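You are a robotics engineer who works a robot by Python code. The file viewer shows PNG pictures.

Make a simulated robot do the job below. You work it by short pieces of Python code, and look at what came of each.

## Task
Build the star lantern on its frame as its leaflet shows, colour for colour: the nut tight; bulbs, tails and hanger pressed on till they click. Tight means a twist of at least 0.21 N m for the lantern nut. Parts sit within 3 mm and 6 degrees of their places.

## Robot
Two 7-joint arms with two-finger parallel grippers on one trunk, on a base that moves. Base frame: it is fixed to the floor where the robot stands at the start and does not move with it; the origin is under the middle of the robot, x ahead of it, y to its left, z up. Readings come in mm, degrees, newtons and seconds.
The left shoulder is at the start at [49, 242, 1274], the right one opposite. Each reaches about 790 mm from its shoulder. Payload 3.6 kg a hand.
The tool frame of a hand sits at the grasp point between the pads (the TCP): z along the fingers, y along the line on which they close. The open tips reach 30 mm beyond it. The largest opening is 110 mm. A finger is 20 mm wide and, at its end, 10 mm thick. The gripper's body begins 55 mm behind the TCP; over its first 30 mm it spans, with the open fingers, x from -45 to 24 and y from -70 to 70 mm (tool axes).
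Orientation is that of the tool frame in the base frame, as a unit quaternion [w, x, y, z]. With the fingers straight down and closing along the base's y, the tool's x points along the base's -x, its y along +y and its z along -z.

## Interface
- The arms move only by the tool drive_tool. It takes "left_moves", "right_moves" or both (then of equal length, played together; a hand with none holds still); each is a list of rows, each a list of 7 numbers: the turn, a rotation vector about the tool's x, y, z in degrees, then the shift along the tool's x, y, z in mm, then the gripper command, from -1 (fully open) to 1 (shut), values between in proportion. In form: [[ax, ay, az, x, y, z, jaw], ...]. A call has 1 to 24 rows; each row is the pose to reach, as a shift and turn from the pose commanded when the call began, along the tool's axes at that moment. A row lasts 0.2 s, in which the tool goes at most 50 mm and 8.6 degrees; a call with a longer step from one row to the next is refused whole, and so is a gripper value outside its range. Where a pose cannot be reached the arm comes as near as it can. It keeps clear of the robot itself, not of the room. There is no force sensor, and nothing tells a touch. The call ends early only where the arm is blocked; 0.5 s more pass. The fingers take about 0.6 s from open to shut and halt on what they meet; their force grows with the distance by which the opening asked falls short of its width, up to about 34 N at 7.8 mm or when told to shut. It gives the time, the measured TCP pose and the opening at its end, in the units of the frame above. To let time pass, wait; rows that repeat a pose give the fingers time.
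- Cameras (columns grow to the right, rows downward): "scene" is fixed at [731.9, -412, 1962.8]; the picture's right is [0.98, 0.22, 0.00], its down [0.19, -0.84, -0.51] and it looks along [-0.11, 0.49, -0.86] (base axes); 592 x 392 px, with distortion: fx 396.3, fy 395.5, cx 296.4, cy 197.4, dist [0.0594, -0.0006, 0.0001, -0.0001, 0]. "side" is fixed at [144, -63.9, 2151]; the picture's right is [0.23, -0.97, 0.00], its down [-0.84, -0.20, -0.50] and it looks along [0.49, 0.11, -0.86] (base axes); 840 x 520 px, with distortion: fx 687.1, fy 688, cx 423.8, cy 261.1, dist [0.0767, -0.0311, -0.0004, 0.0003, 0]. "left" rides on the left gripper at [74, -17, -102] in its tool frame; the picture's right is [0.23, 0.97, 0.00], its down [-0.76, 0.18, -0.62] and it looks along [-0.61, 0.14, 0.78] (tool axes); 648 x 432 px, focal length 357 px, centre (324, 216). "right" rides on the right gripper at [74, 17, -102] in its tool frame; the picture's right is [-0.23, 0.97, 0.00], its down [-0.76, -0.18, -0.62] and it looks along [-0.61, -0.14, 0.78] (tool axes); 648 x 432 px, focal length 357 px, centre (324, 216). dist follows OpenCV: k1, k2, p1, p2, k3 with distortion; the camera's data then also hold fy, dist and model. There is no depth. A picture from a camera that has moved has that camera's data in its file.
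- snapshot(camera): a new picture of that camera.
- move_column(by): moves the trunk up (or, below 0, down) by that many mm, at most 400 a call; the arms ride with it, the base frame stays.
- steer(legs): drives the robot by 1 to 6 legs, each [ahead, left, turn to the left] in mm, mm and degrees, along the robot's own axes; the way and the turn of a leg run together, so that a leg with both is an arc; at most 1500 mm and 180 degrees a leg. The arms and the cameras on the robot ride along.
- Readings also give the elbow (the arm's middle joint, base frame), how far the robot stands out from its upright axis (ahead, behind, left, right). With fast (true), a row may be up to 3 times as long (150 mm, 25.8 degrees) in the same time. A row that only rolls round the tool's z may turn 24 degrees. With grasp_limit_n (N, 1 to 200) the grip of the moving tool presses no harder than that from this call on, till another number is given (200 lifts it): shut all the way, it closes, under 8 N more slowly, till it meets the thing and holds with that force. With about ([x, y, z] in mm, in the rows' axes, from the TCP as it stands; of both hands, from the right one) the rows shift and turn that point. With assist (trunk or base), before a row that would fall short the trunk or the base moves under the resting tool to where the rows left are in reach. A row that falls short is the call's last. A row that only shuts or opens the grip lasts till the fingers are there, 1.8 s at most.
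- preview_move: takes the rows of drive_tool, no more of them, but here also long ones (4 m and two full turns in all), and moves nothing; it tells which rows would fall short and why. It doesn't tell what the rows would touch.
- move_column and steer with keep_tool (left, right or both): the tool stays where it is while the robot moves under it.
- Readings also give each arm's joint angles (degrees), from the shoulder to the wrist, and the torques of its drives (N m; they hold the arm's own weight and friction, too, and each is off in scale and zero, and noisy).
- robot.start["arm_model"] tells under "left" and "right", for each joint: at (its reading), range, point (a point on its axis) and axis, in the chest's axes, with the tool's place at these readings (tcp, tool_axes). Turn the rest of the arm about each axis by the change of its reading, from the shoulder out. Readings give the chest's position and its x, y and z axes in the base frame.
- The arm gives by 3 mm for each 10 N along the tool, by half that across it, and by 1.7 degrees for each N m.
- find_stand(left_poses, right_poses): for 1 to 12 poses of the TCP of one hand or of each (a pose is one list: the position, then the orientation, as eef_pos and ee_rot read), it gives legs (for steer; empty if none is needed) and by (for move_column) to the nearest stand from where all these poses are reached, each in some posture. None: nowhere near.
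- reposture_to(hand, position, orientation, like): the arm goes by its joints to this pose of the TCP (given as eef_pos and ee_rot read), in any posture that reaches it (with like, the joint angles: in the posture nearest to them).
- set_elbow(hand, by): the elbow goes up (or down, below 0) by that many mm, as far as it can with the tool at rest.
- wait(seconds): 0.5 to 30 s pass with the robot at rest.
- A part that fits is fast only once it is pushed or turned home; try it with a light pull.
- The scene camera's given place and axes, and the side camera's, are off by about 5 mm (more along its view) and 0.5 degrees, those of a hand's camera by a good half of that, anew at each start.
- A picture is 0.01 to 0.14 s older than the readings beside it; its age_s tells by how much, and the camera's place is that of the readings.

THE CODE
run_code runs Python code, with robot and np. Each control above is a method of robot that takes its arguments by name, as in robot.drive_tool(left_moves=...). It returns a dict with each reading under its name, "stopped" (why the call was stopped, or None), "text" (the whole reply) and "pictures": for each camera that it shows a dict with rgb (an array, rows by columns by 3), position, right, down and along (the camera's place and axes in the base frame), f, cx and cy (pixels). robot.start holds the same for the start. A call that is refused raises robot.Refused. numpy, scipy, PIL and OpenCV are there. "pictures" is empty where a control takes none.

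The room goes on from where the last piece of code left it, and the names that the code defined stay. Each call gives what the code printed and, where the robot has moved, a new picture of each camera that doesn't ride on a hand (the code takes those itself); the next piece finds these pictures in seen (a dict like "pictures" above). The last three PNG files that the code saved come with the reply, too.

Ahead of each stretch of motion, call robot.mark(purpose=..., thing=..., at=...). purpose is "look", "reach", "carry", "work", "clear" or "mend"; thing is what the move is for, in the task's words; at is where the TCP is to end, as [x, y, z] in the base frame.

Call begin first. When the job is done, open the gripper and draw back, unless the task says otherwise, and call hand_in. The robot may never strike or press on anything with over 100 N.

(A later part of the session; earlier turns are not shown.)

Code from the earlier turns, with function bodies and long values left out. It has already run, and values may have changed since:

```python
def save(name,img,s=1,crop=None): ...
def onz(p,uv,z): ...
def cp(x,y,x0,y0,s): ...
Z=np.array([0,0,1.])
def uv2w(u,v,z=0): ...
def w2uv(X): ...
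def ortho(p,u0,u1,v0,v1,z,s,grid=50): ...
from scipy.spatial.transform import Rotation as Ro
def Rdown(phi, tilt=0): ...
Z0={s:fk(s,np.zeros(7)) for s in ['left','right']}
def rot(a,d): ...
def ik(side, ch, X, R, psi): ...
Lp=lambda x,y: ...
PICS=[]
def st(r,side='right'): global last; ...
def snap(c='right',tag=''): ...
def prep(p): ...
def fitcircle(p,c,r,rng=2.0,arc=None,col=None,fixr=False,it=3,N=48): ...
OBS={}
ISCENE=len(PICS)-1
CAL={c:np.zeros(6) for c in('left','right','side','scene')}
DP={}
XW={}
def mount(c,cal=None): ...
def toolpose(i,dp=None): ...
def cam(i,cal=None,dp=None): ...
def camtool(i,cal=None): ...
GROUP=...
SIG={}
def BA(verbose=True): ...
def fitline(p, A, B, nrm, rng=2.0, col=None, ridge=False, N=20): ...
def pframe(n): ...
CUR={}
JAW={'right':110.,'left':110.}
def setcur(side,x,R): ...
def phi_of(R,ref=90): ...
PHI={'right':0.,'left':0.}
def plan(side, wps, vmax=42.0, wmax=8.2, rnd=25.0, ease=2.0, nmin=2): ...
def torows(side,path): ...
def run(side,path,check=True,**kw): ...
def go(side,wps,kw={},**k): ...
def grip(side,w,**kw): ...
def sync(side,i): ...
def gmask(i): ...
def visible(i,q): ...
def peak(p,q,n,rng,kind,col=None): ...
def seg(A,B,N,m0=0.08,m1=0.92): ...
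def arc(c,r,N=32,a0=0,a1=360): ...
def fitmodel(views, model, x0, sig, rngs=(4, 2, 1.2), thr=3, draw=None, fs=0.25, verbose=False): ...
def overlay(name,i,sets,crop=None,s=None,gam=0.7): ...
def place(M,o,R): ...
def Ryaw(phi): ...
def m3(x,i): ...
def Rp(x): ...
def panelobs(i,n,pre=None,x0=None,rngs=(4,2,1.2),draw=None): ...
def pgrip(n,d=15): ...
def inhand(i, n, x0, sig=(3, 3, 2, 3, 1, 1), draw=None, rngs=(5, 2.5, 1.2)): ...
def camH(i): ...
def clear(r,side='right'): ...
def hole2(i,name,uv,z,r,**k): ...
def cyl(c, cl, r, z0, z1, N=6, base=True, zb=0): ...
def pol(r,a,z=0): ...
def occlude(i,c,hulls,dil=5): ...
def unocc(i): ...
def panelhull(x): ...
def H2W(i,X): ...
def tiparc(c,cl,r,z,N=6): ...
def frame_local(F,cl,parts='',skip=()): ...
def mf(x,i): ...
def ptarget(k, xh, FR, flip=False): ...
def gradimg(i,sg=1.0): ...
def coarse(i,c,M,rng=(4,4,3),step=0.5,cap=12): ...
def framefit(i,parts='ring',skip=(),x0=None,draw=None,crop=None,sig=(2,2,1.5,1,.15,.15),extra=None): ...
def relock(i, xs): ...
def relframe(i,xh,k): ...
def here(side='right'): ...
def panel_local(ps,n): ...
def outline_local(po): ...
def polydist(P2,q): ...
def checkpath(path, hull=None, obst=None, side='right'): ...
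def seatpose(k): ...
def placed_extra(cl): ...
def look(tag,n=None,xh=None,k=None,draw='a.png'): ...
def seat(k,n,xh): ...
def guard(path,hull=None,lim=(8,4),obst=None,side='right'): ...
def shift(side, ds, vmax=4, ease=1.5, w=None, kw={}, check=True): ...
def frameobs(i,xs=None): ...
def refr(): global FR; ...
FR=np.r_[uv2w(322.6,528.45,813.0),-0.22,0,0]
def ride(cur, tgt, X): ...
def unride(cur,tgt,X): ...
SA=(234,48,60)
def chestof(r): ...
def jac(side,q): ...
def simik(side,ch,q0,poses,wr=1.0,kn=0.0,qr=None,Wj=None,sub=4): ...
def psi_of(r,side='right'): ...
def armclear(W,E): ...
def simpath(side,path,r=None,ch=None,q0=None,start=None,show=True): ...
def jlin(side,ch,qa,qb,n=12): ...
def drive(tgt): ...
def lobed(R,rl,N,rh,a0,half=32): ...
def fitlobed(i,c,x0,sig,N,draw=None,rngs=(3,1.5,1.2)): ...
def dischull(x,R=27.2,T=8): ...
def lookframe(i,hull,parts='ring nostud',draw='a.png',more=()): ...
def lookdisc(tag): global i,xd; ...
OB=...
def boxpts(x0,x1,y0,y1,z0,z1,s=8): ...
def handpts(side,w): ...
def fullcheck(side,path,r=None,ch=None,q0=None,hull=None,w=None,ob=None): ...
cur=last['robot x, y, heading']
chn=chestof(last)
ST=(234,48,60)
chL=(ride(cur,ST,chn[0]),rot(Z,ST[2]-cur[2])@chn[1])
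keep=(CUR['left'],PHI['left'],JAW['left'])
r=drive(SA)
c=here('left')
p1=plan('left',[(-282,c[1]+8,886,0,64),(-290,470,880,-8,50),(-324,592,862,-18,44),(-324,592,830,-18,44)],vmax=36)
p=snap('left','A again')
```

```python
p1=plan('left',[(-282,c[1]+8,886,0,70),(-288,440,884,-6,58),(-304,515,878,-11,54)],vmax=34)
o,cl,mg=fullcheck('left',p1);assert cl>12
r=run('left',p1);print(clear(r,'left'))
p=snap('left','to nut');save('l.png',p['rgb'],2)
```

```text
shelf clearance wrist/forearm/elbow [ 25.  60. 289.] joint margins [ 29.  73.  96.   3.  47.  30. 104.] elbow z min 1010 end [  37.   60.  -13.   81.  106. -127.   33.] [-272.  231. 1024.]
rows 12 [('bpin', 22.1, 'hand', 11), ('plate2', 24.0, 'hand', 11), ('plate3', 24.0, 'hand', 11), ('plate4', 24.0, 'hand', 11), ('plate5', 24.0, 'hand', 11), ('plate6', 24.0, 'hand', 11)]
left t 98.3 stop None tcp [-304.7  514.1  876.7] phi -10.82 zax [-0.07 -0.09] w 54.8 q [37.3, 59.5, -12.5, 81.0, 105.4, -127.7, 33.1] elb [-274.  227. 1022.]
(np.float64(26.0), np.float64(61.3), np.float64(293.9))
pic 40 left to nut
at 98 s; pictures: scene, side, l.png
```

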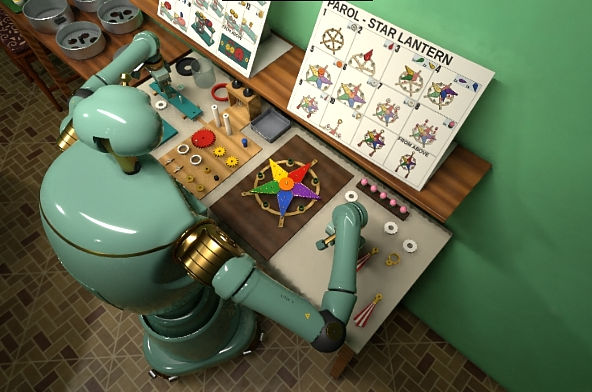

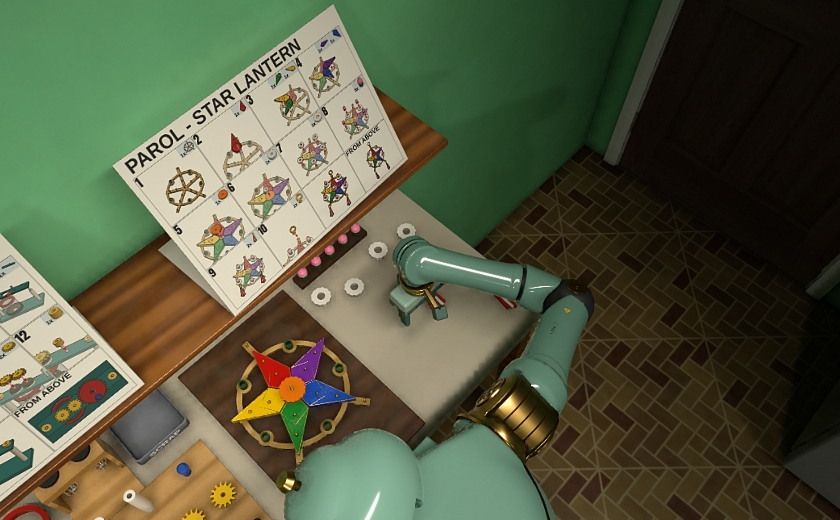

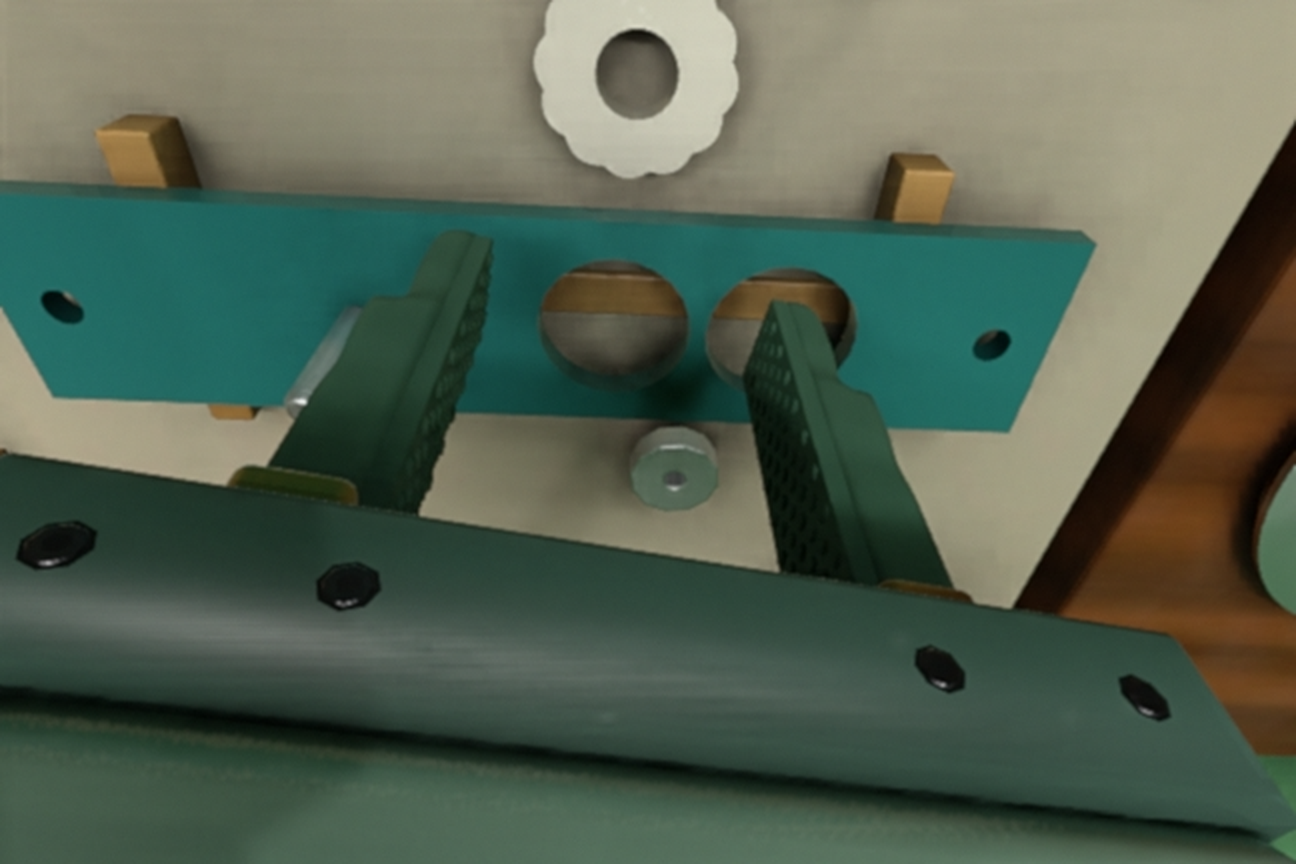

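```python
hole2(40,'w5',Lp(637,74),806.5,8.8);hole2(1,'w5',Lp(771,492),806.5,8.8);SIG[(1,'w5')]=0.3;hole2(ISCENE,'w5',OBS[(ISCENE,'w5')],806.5,8.7);SIG[(ISCENE,'w5')]=0.3
hole2(40,'nut',Lp(674,480),810,3.6);OBS[(2,'nut')]=np.array(cp(497,468,110,20,7));SIG[(2,'nut')]=0.5
for n,a,b,r_ in[('ph1',(62,306),(588,649),4),('ph2',(991,345),(326,443),4),('pH1',(614,325),(432,526),18),('pH2',(781,333),(385,488),18)]:
    hole2(40,n,Lp(*a),823,r_);hole2(2,n,cp(*b,110,20,7),823,r_,rng=1.0);GROUP[n]='plate';SIG[(2,n)]=0.4
for n,o in {'plc':{40:Lp(1095,244),1:Lp(922,570),2:cp(273,457,110,20,7)},'blk1':{40:Lp(97,132),1:Lp(561,482)},'blk2':{40:Lp(954,171),1:Lp(877,535)}}.items():
    for i_,uv in o.items(): OBS[(i_,n)]=np.array(uv);SIG[(i_,n)]=0.6
GROUP['plc']='plate'
BA(False);print(CAL['left'].round(2),CAL['right'].round(2),{i_:DP[i_].round(2) for i_ in(1,5,40)});print({n:w2uv(XW[n]).round(1).tolist() for n in('w5','nut','ph1','ph2','pH1','pH2','plc','post')});refr()
save('a.png',np.uint8(255*(ortho(cam(40),-350,-295,555,625,w2uv(XW['nut'])[2],14,grid=10)/255.)**0.7));save('b.png',PICS[40]['rgb'],16,(305,200,370,265))
```

```text
40 w5 [-305.79  479.13  806.5 ] 8.87 0.08
1 w5 [-304.68  479.9   806.5 ] 8.5 0.07
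7 w5 [-309.12  479.1   806.5 ] 8.55 0.12
40 nut [-320.88  591.94  810.  ] 3.47 0.4
40 ph1 [-171.81  531.25  823.  ] 4.39 0.23
2 ph1 [-167.69  532.15  823.  ] 4.09 0.04
40 ph2 [-395.25  532.79  823.  ] 4.39 0.12
2 ph2 [-396.69  533.15  823.  ] 4.69 0.06
40 pH1 [-302.12  532.23  823.  ] 18.28 0.37
2 pH1 [-301.22  532.73  823.  ] 18.9 0.2
40 pH2 [-342.72  532.54  823.  ] 18.3 0.44
2 pH2 [-342.65  533.38  823.  ] 18.52 0.32
[-3.95  4.42  4.46 -0.35 -0.23 -0.16] [-0.5   2.17  3.45 -0.1   0.03 -0.33] {1: array([-0.12, -0.76, -0.09, -0.02,  0.03,  0.05]), 5: array([-0.7 ,  0.24, -0.17, -0.  ,  0.01,  0.04]), 40: array([ 0.39,  0.2 , -0.21, -0.  , -0.03, -0.01])}
{'w5': [-305.5, 479.5, 806.5], 'nut': [-320.7, 592.0, 810.2], 'ph1': [-169.4, 533.2, 820.2], 'ph2': [-396.6, 534.6, 820.2], 'pH1': [-301.8, 534.1, 820.2], 'pH2': [-343.1, 534.4, 820.2], 'plc': [-410.9, 507.2, 820.2], 'post': [-169.2, 378.6, 937.3]}
frame [322.67 528.49 813.06] [-0.2578  1.0007] 0.65
at 98 s; pictures: a.png, b.png
```

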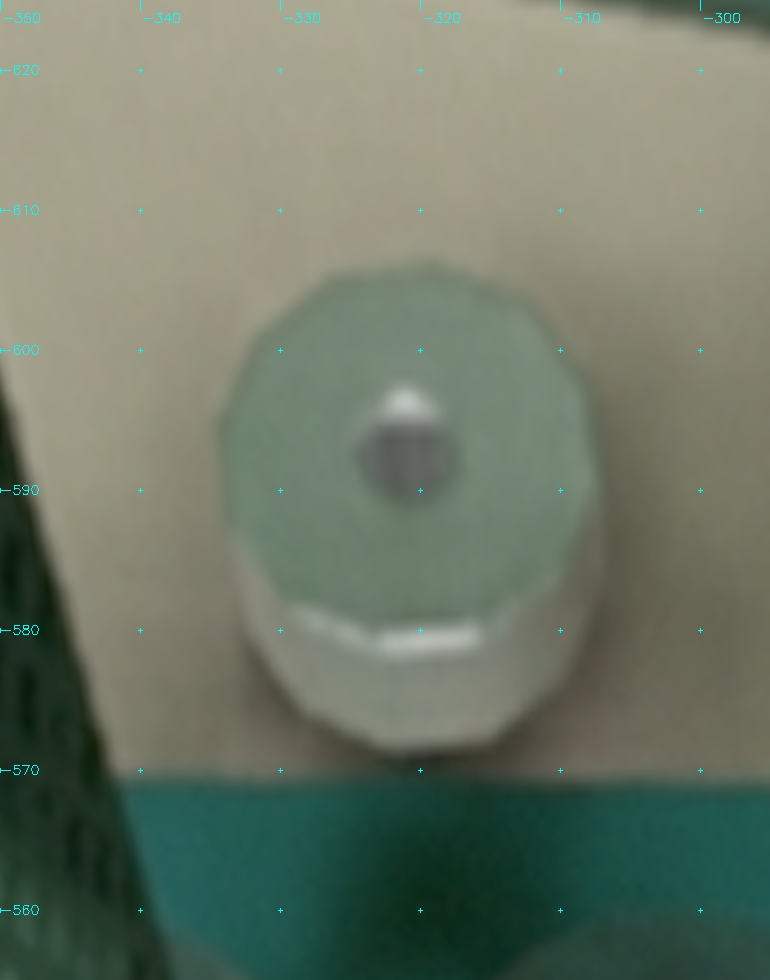

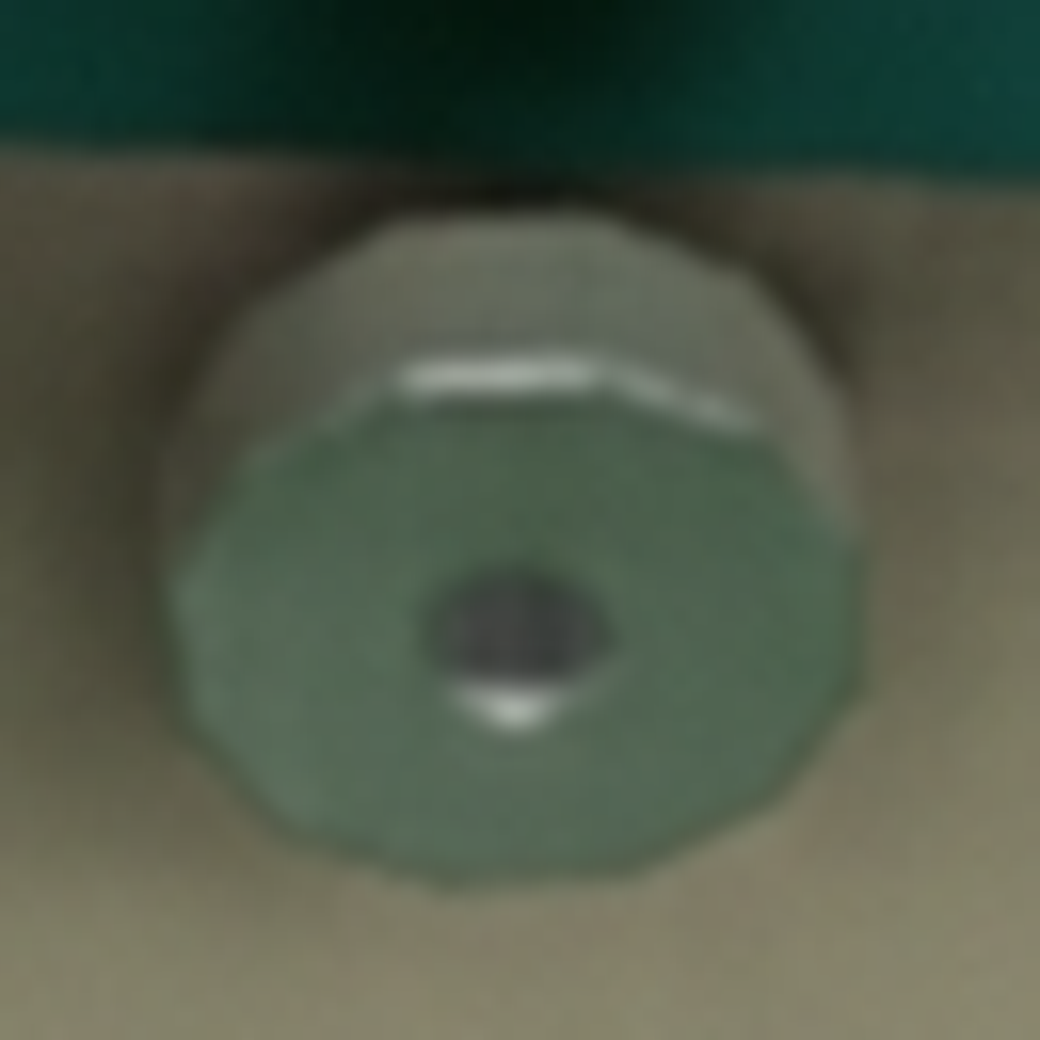

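```python
sync('left',40)
for k in list(OB):
    if k.startswith('plate'): OB[k]=(OB[k][0],534,28.5,821.5)
p1=plan('left',[(-321,594.5,866,-27,37),(-321,594.5,850,-27,37)],vmax=20,rnd=8)
o,cl,mg=fullcheck('left',p1);assert cl>6
r=run('left',p1);print(clear(r,'left'))
p=snap('left','over nut');save('l.png',p['rgb'],2);i=len(PICS)-1
save('a.png',np.uint8(255*(ortho(cam(i),-350,-295,560,625,807.6,14,grid=10)/255.)**0.7))
```

```text
sync: actual-assumed [-0.81 -0.52 -2.06] [-0.07 -0.    0.2 ]
shelf clearance wrist/forearm/elbow [ 16.  35. 198.] joint margins [105.  67. 129.  46.  59.  35. 140.] elbow z min 1017 end [  60.   44.  -18.   48.   83. -120.   -4.] [-215.  326. 1028.]
rows 7 [('plate5', 10.2, 'hand', 6), ('plate4', 15.0, 'hand', 6), ('plate6', 15.1, 'hand', 6), ('jar', 17.3, 'hand', 6), ('plate3', 18.3, 'hand', 3), ('plate7', 18.5, 'hand', 3)]
left t 100.0 stop None tcp [-319.8  593.7  852.2] phi -27.23 zax [ 0.08 -0.08] w 37.9 q [59.9, 44.4, -18.9, 48.4, 83.9, -120.2, -3.3] elb [-218.  324. 1025.]
(np.float64(34.8), np.float64(48.6), np.float64(201.7))
pic 41 left over nut
at 100 s; pictures: scene, side, l.png, a.png
```

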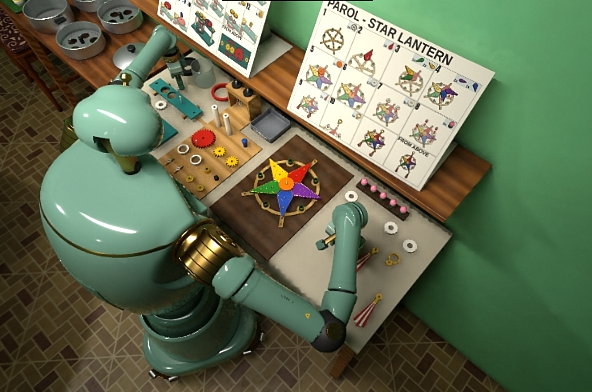

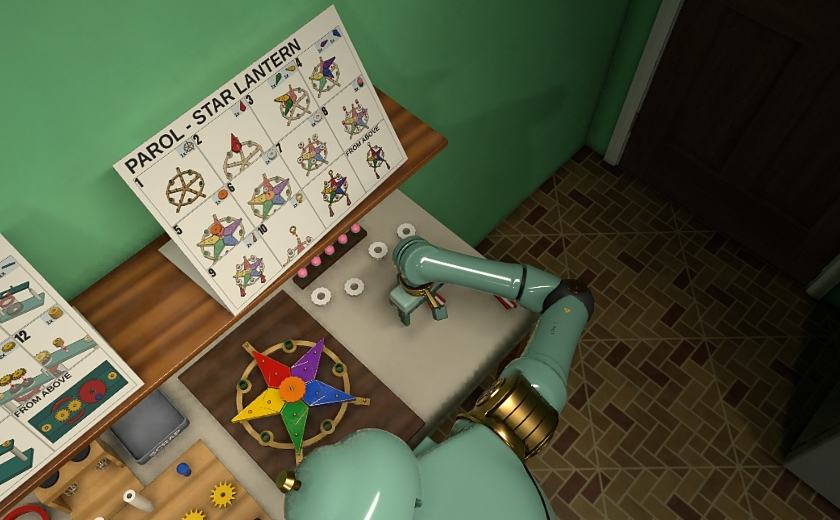

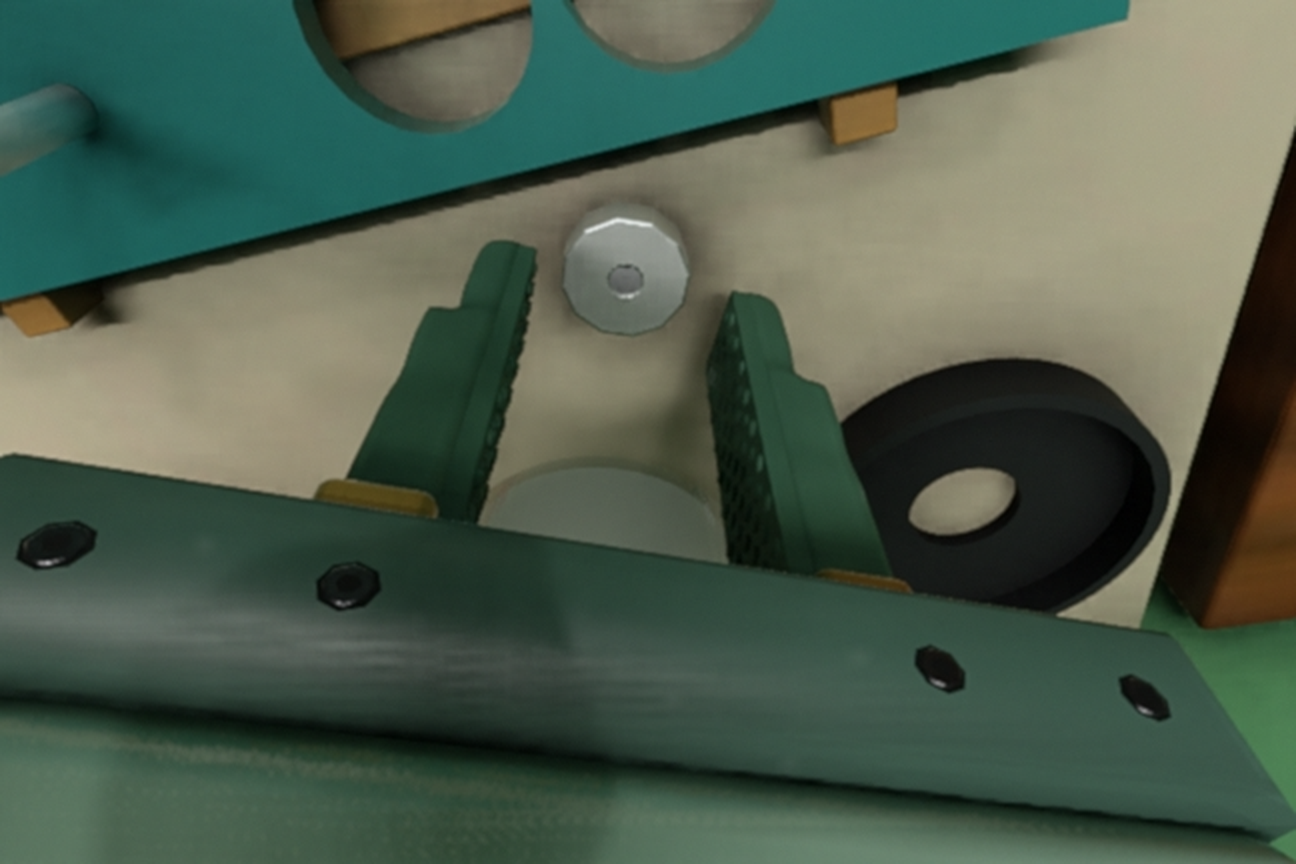

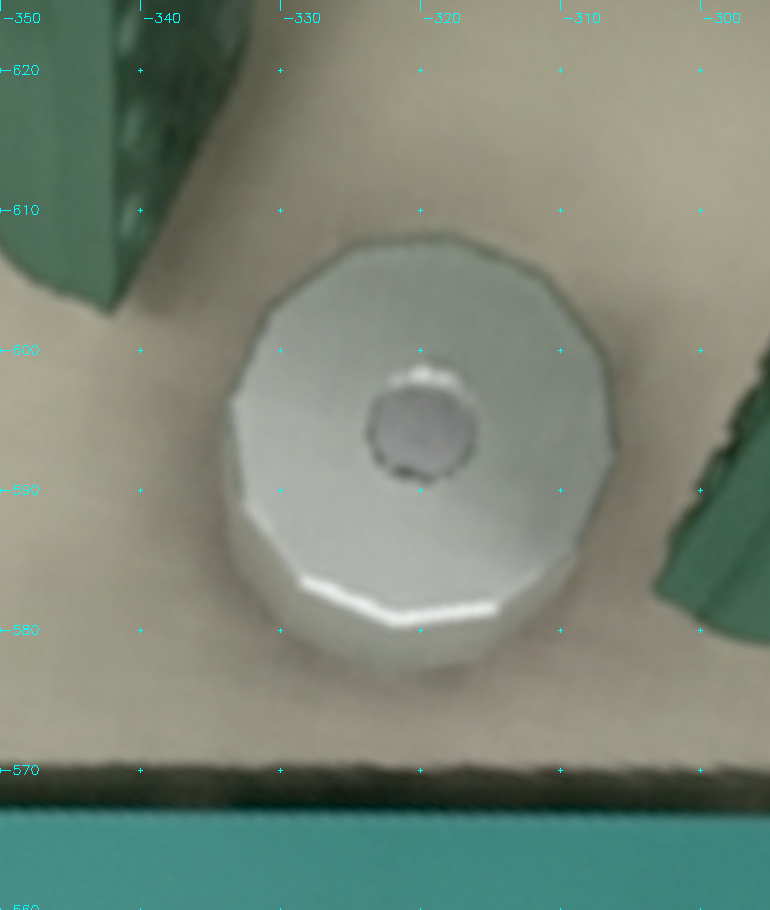

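```python
def nut_local(R,rh,cl,T=None):
    out=[(*arc([0,0,0],rh,24),'edge',None)] if rh else []
    for k in range(12):
        A,B=pol(R,30*k-15),pol(R,30*k+15);n=pol(1,30*k);near=n@(cl-A)>0
        if not near: out.append((*seg(A,B,6,0.15,0.85),'edge',None))
        elif T: out.append((*seg(A-T*Z,B-T*Z,6,0.15,0.85),'edge',None))
    return out
def fitnut(views,x0,sig,draw=None,rngs=(3,1.5,1.2),hole=True):
    D=dict(views);cl0={i:Rp(x0).T@(c['position']-x0[:3]) for i,c in views}
    m=lambda x,i:place(nut_local(x[6],x[7] if hole else 0,cl0[i],x[8]),x[:3],Rp(x))
    x,sd=fitmodel(views,m,x0,sig,rngs=rngs,draw=draw,verbose=True,thr=1.5);print(w2uv(x[:3]).round(2),x[3:].round(2),'sd',sd.round(2));return x
for n,a in[('pH1',None),('pH2',None)]:
    c_=cam(41);prep(PICS[41]);c_=cam(41);cc,rr,e=fitcircle(c_,XW[n],18.5,rng=3,arc=(20,160));print(n,w2uv(cc).round(1),rr,e,w2uv(XW[n]).round(1))
xn=fitnut([(41,cam(41))],np.r_[uv2w(-320,594.3,807.6),8,0,0,14,3.7,11],[1,1,0,5,0,0,1,1,2],draw='a.png')
xn0=fitnut([(40,cam(40))],np.r_[uv2w(-321,595,807.6),8,0,0,14,3.7,11],[1,1,0,5,0,0,1,1,2],hole=False)
print('jar front',w2uv(onz(cam(41),[Lp(500,490),Lp(590,457),Lp(690,490)],797)).round(1),w2uv(toolpose(41)[0]))
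```

```text
pH1 [-301.9  532.5  820.2] 19.98379320360596 0.5596009453434148 [-301.8  534.1  820.2]
pH2 [-342.9  535.   820.2] 17.636108112699635 0.2130008968465493 [-343.1  534.4  820.2]
n 95 mad 0.285 inl 0.91
[-319.94  594.14  807.6 ] [ 6.27  0.    0.   13.68  3.85  9.79] sd [0.05 0.04 0.   0.79 0.   0.   0.04 0.06 0.29]
n 72 mad 0.165 inl 0.92
[-321.39  595.2   807.6 ] [ 7.4   0.    0.   13.88  3.7  10.24] sd [0.04 0.06 0.   0.65 0.   0.   0.04 0.66 0.14]
jar front [[-265.2  655.6  797. ]
 [-294.4  649.8  797. ]
 [-319.2  669.2  797. ]] [-320.5000888   594.05747071  852.16203354]
at 100 s; pictures: a.png
```

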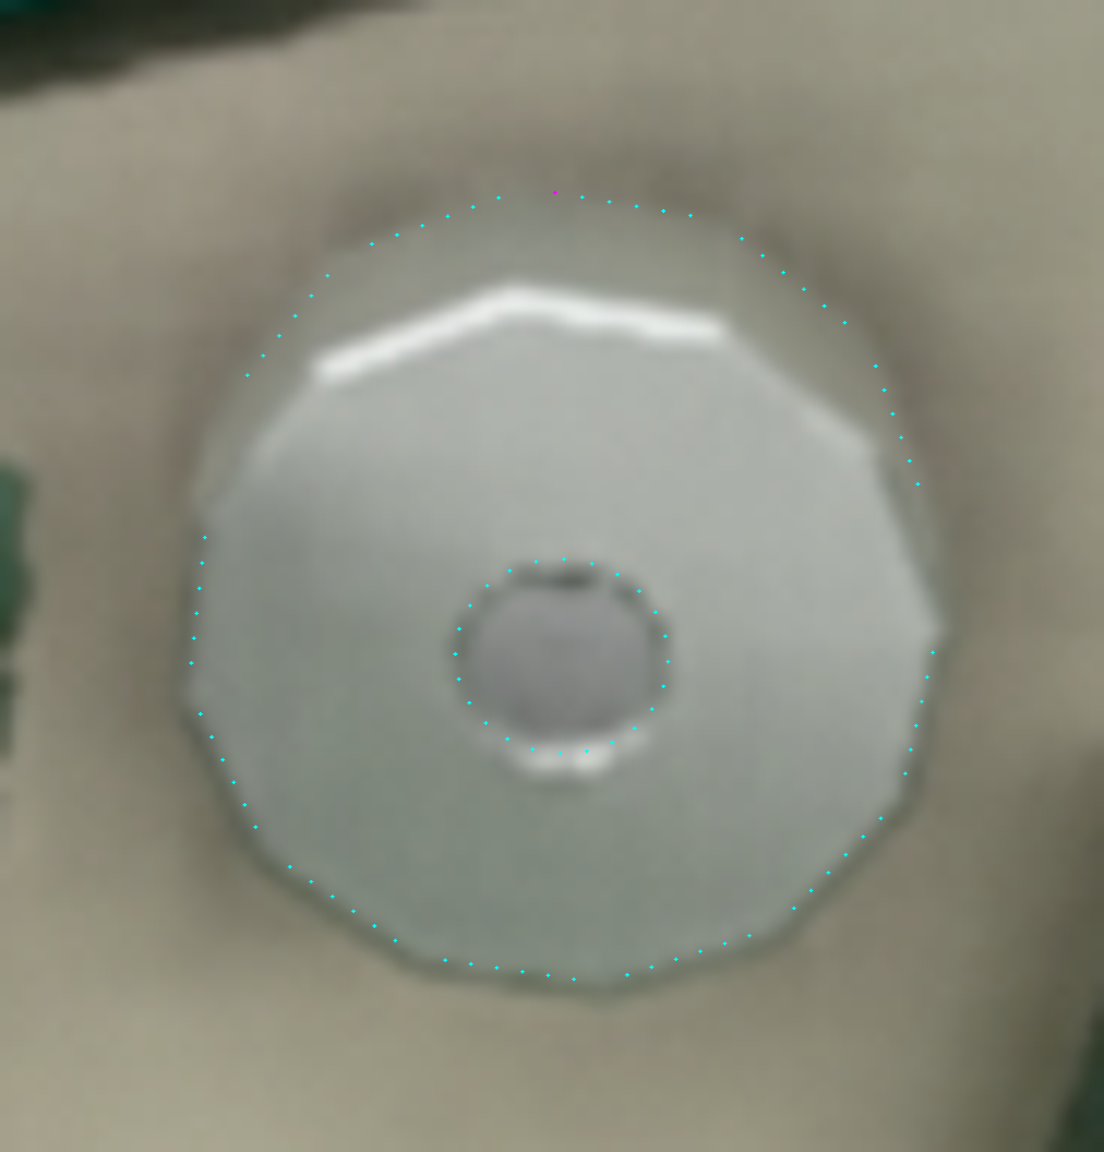

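```python
x_,R_=toolpose(41);setcur('left',x_-0.7*Z,R_)
r=go('left',[(-320.0,594.3,828.9,-22.5,37)],vmax=9)
r=grip('left',0,grasp_limit_n=15)
p=snap('left','grip nut');save('l.png',p['rgb'],2);i=len(PICS)-1;print(r['left_joint torques'],w2uv(toolpose(i)[0]))
save('a.png',np.uint8(255*(ortho(camH(i),-30,30,-30,30,-22.3,16,grid=10)/255.)**0.7))
```

```text
left t 101.3 stop None tcp [-319.6  596.5  830.5] phi -22.55 zax [-0.33  0.14] w 37.9 q [59.1, 43.2, -19.4, 45.6, 80.4, -114.7, -2.5] elb [-212.  325. 1022.]
left t 103.0 stop None tcp [-319.7  596.3  830.4] phi -22.55 zax [-0.08 -0.09] w 25.1 q [59.3, 43.1, -19.4, 45.2, 80.5, -115.0, -2.4] elb [-214.  325. 1020.]
pic 42 left grip nut
[13.87, 5.78, 2.42, 4.38, -0.07, 0.19, -0.02] [-320.15992118  595.32938956  829.81304778]
at 103 s; pictures: scene, side, l.png, a.png
```

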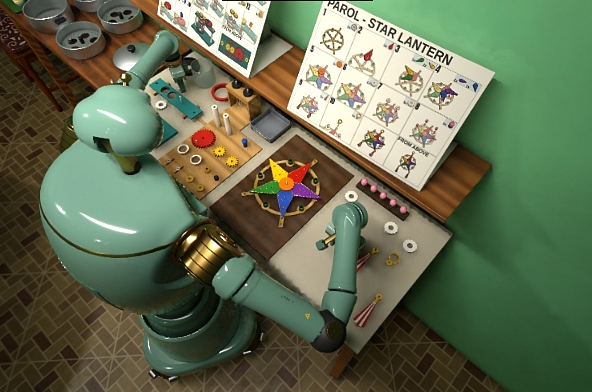

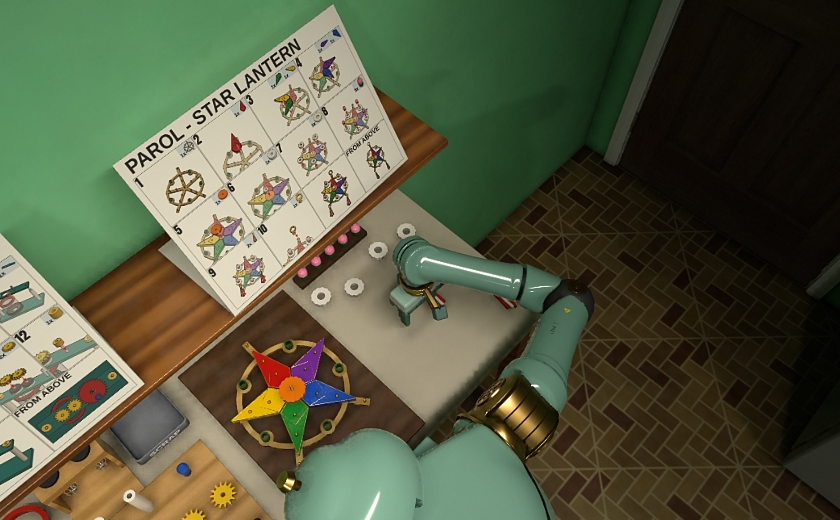

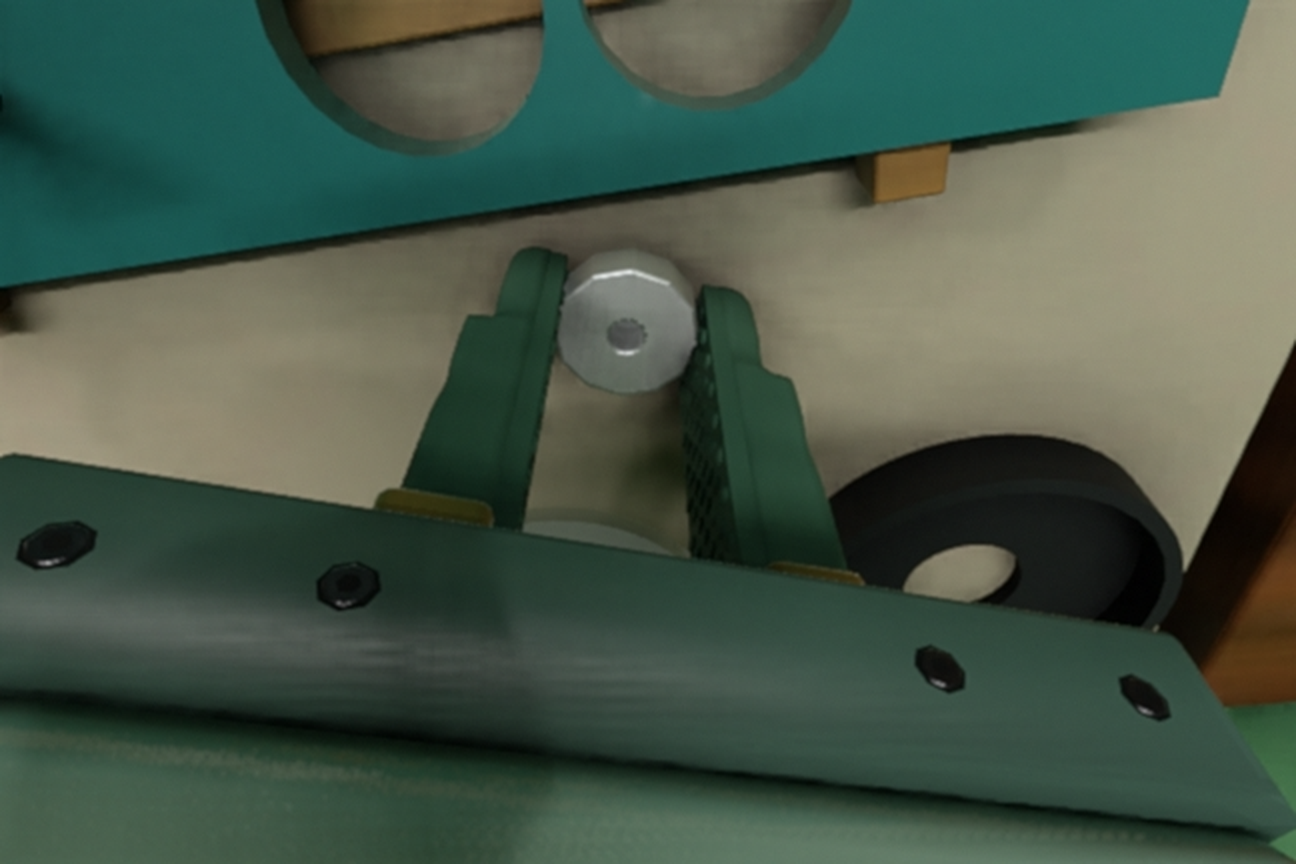

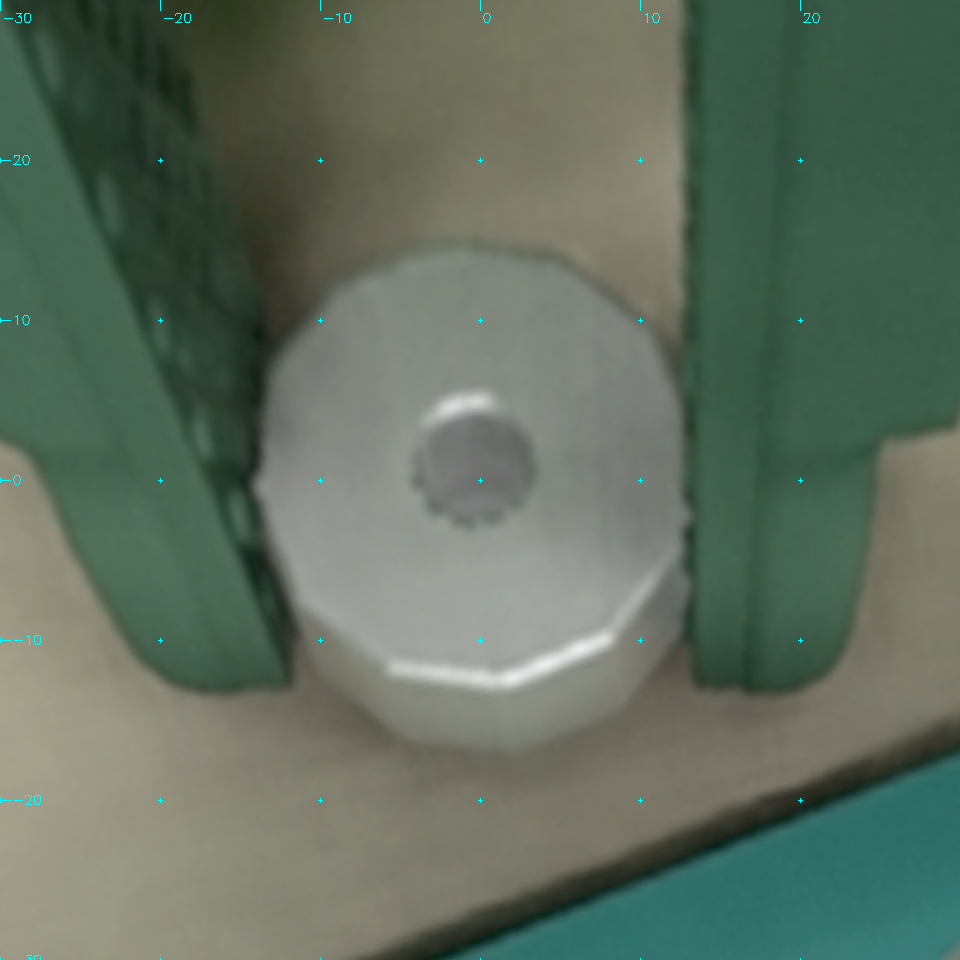

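```python
xn=fitnut([(42,camH(42))],np.r_[uv2w(-0.4,1.4,-23),-8,0,0,13.85,3.85,10],[1,1,0,5,0,0,1,1,2],draw='a.png')
nh=dischull(xn,14,10);c=here('left');ph=40;tg=w2uv(FR[:3]-rot(Z,ph)@xn[:3]*[1,1,0]);print(tg)
p2=plan('left',[(c[0],c[1]-2,868,-22.5,0),(-300,490,890,-10,0),(-150,465,940,5,0),(100,470,935,25,0),(285,495,893,ph,0),(tg[0],tg[1],886.5,ph,0)],vmax=42,rnd=30,ease=2.5)
o,cl,mg=fullcheck('left',p2,hull=nh);print([w2uv(a[0]).round().tolist() for a in p2[:5]])
o,cl,mg=fullcheck('left',p2,hull=nh,ob={k:OB[k] for k in('post1','post2','sp1','sp2','bpin','knob')})
```

```text
n 66 mad 0.283 inl 0.88
[ -0.5    1.04 -23.  ] [-7.55  0.    0.   14.06  3.76  8.67] sd [0.04 0.05 0.   0.86 0.   0.   0.06 0.04 0.24]
[323.65012775 527.97066791 813.        ]
shelf clearance wrist/forearm/elbow [ 10.  33. 119.] joint margins [95. 15. 75. 21. 35. 25.  5.] elbow z min 1016 end [  74.   -8.  -68.   71.  103. -129.  157.] [  66.  409. 1028.]
rows 22 [('stud', 6.3, 'hand', 20), ('plate5', 10.5, 'hand', 0), ('jar', 11.2, 'hand', 0), ('plate4', 11.3, 'hand', 2), ('plate3', 13.7, 'hand', 2), ('plate6', 14.3, 'hand', 0)]
[[-320.0, 594.0, 837.0], [-319.0, 589.0, 860.0], [-313.0, 556.0, 876.0], [-305.0, 518.0, 884.0], [-283.0, 488.0, 896.0]]
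shelf clearance wrist/forearm/elbow [ 10.  33. 119.] joint margins [95. 15. 75. 21. 35. 25.  5.] elbow z min 1016 end [  74.   -8.  -68.   71.  103. -129.  157.] [  66.  409. 1028.]
rows 22 [('bpin', 33.4, 'hand', 4), ('post1', 48.8, 'elbow', 14), ('sp2', 67.7, 'hand', 11), ('sp1', 69.5, 'hand', 10), ('post2', 77.9, 'hand', 3), ('knob', 89.0, 'hand', 14)]
at 103 s; pictures: a.png
```

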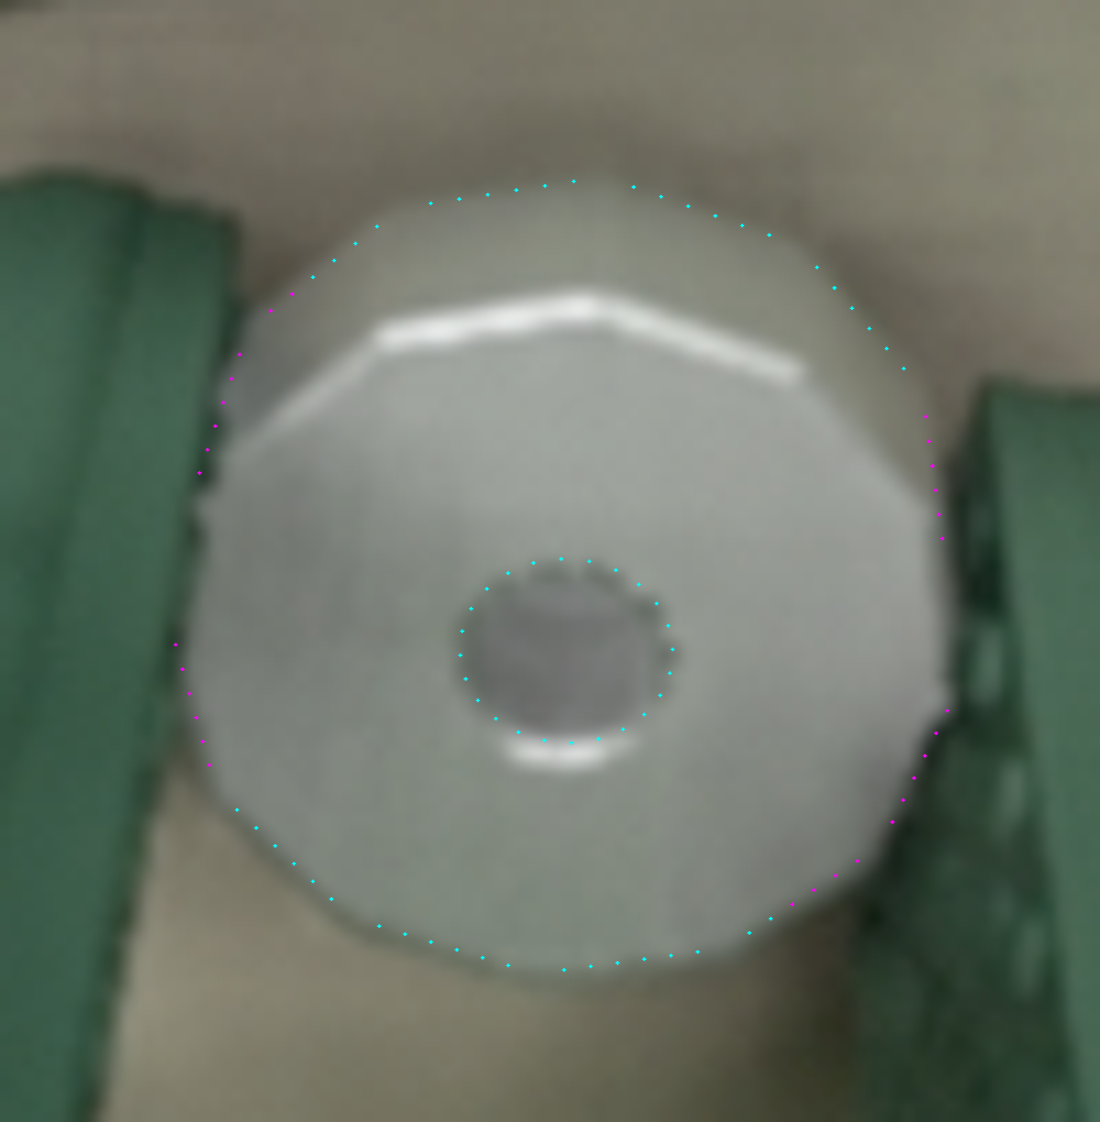

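```python
ph=36
p2=plan('left',[(c[0],c[1]-2,868,-22.5,0),(-300,490,890,-12,0),(-150,465,938,0,0),(100,470,930,18,0),(292,505,889,ph,0)],vmax=42,rnd=30,ease=2.5)
o,cl,mg=fullcheck('left',p2,hull=nh);assert cl>8
robot.mark(purpose='carry',thing='lantern nut',at=uv2w(tg[0],tg[1],880).round().tolist())
r=run('left',p2);print(clear(r,'left'),r['left_joint torques'])
p=snap('left','nut near');save('l.png',p['rgb'],2);i=len(PICS)-1
DISC=np.r_[FR[:3]+20*Z,0,0,0]
lookframe(i,dischull(xn,14,10),parts='ring',more=[dischull(DISC)])
save('b.png',np.uint8(255*(ortho(camH(i),-30,30,-30,30,-23,16,grid=10)/255.)**0.7))
```

```text
shelf clearance wrist/forearm/elbow [ 11.  35. 122.] joint margins [96. 23. 76. 21. 36. 25. 12.] elbow z min 1016 end [  73.   -0.  -71.   84.  109. -132.  160.] [  25.  413. 1022.]
rows 21 [('plate5', 10.5, 'hand', 0), ('jar', 11.1, 'hand', 0), ('plate4', 11.2, 'hand', 2), ('plate3', 13.7, 'hand', 2), ('plate6', 14.3, 'hand', 0), ('stud', 16.4, 'hand', 20)]
left t 107.7 stop None tcp [292.  505.5 889.8] phi 36.32 zax [-0.25 -0.07] w 25.4 q [76.0, 0.3, -74.2, 83.7, 109.2, -127.3, 158.8] elb [  18.  417. 1036.]
(np.float64(22.6), np.float64(44.3), np.float64(113.2)) [15.22, -4.11, 5.28, 2.38, 0.03, 0.14, -0.04]
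pic 43 left nut near
n 218 mad 0.292 inl 0.9
frame 43 coarse [-2.  -0.   0.5] -> [320.7 528.3 813.8] [-0.38  0.35  0.11] sd [0.07 0.04 0.05 0.02 0.05 0.05]
hand [293.71 506.7  888.85] 36.5 dp [ 1.81  0.53 -0.72] [-0.35 -0.11  0.16]
sync: actual-assumed [ 1.71  1.7  -0.15] [-0.46  0.1   0.5 ]
at 108 s; pictures: scene, side, l.png, a.png, b.png
```

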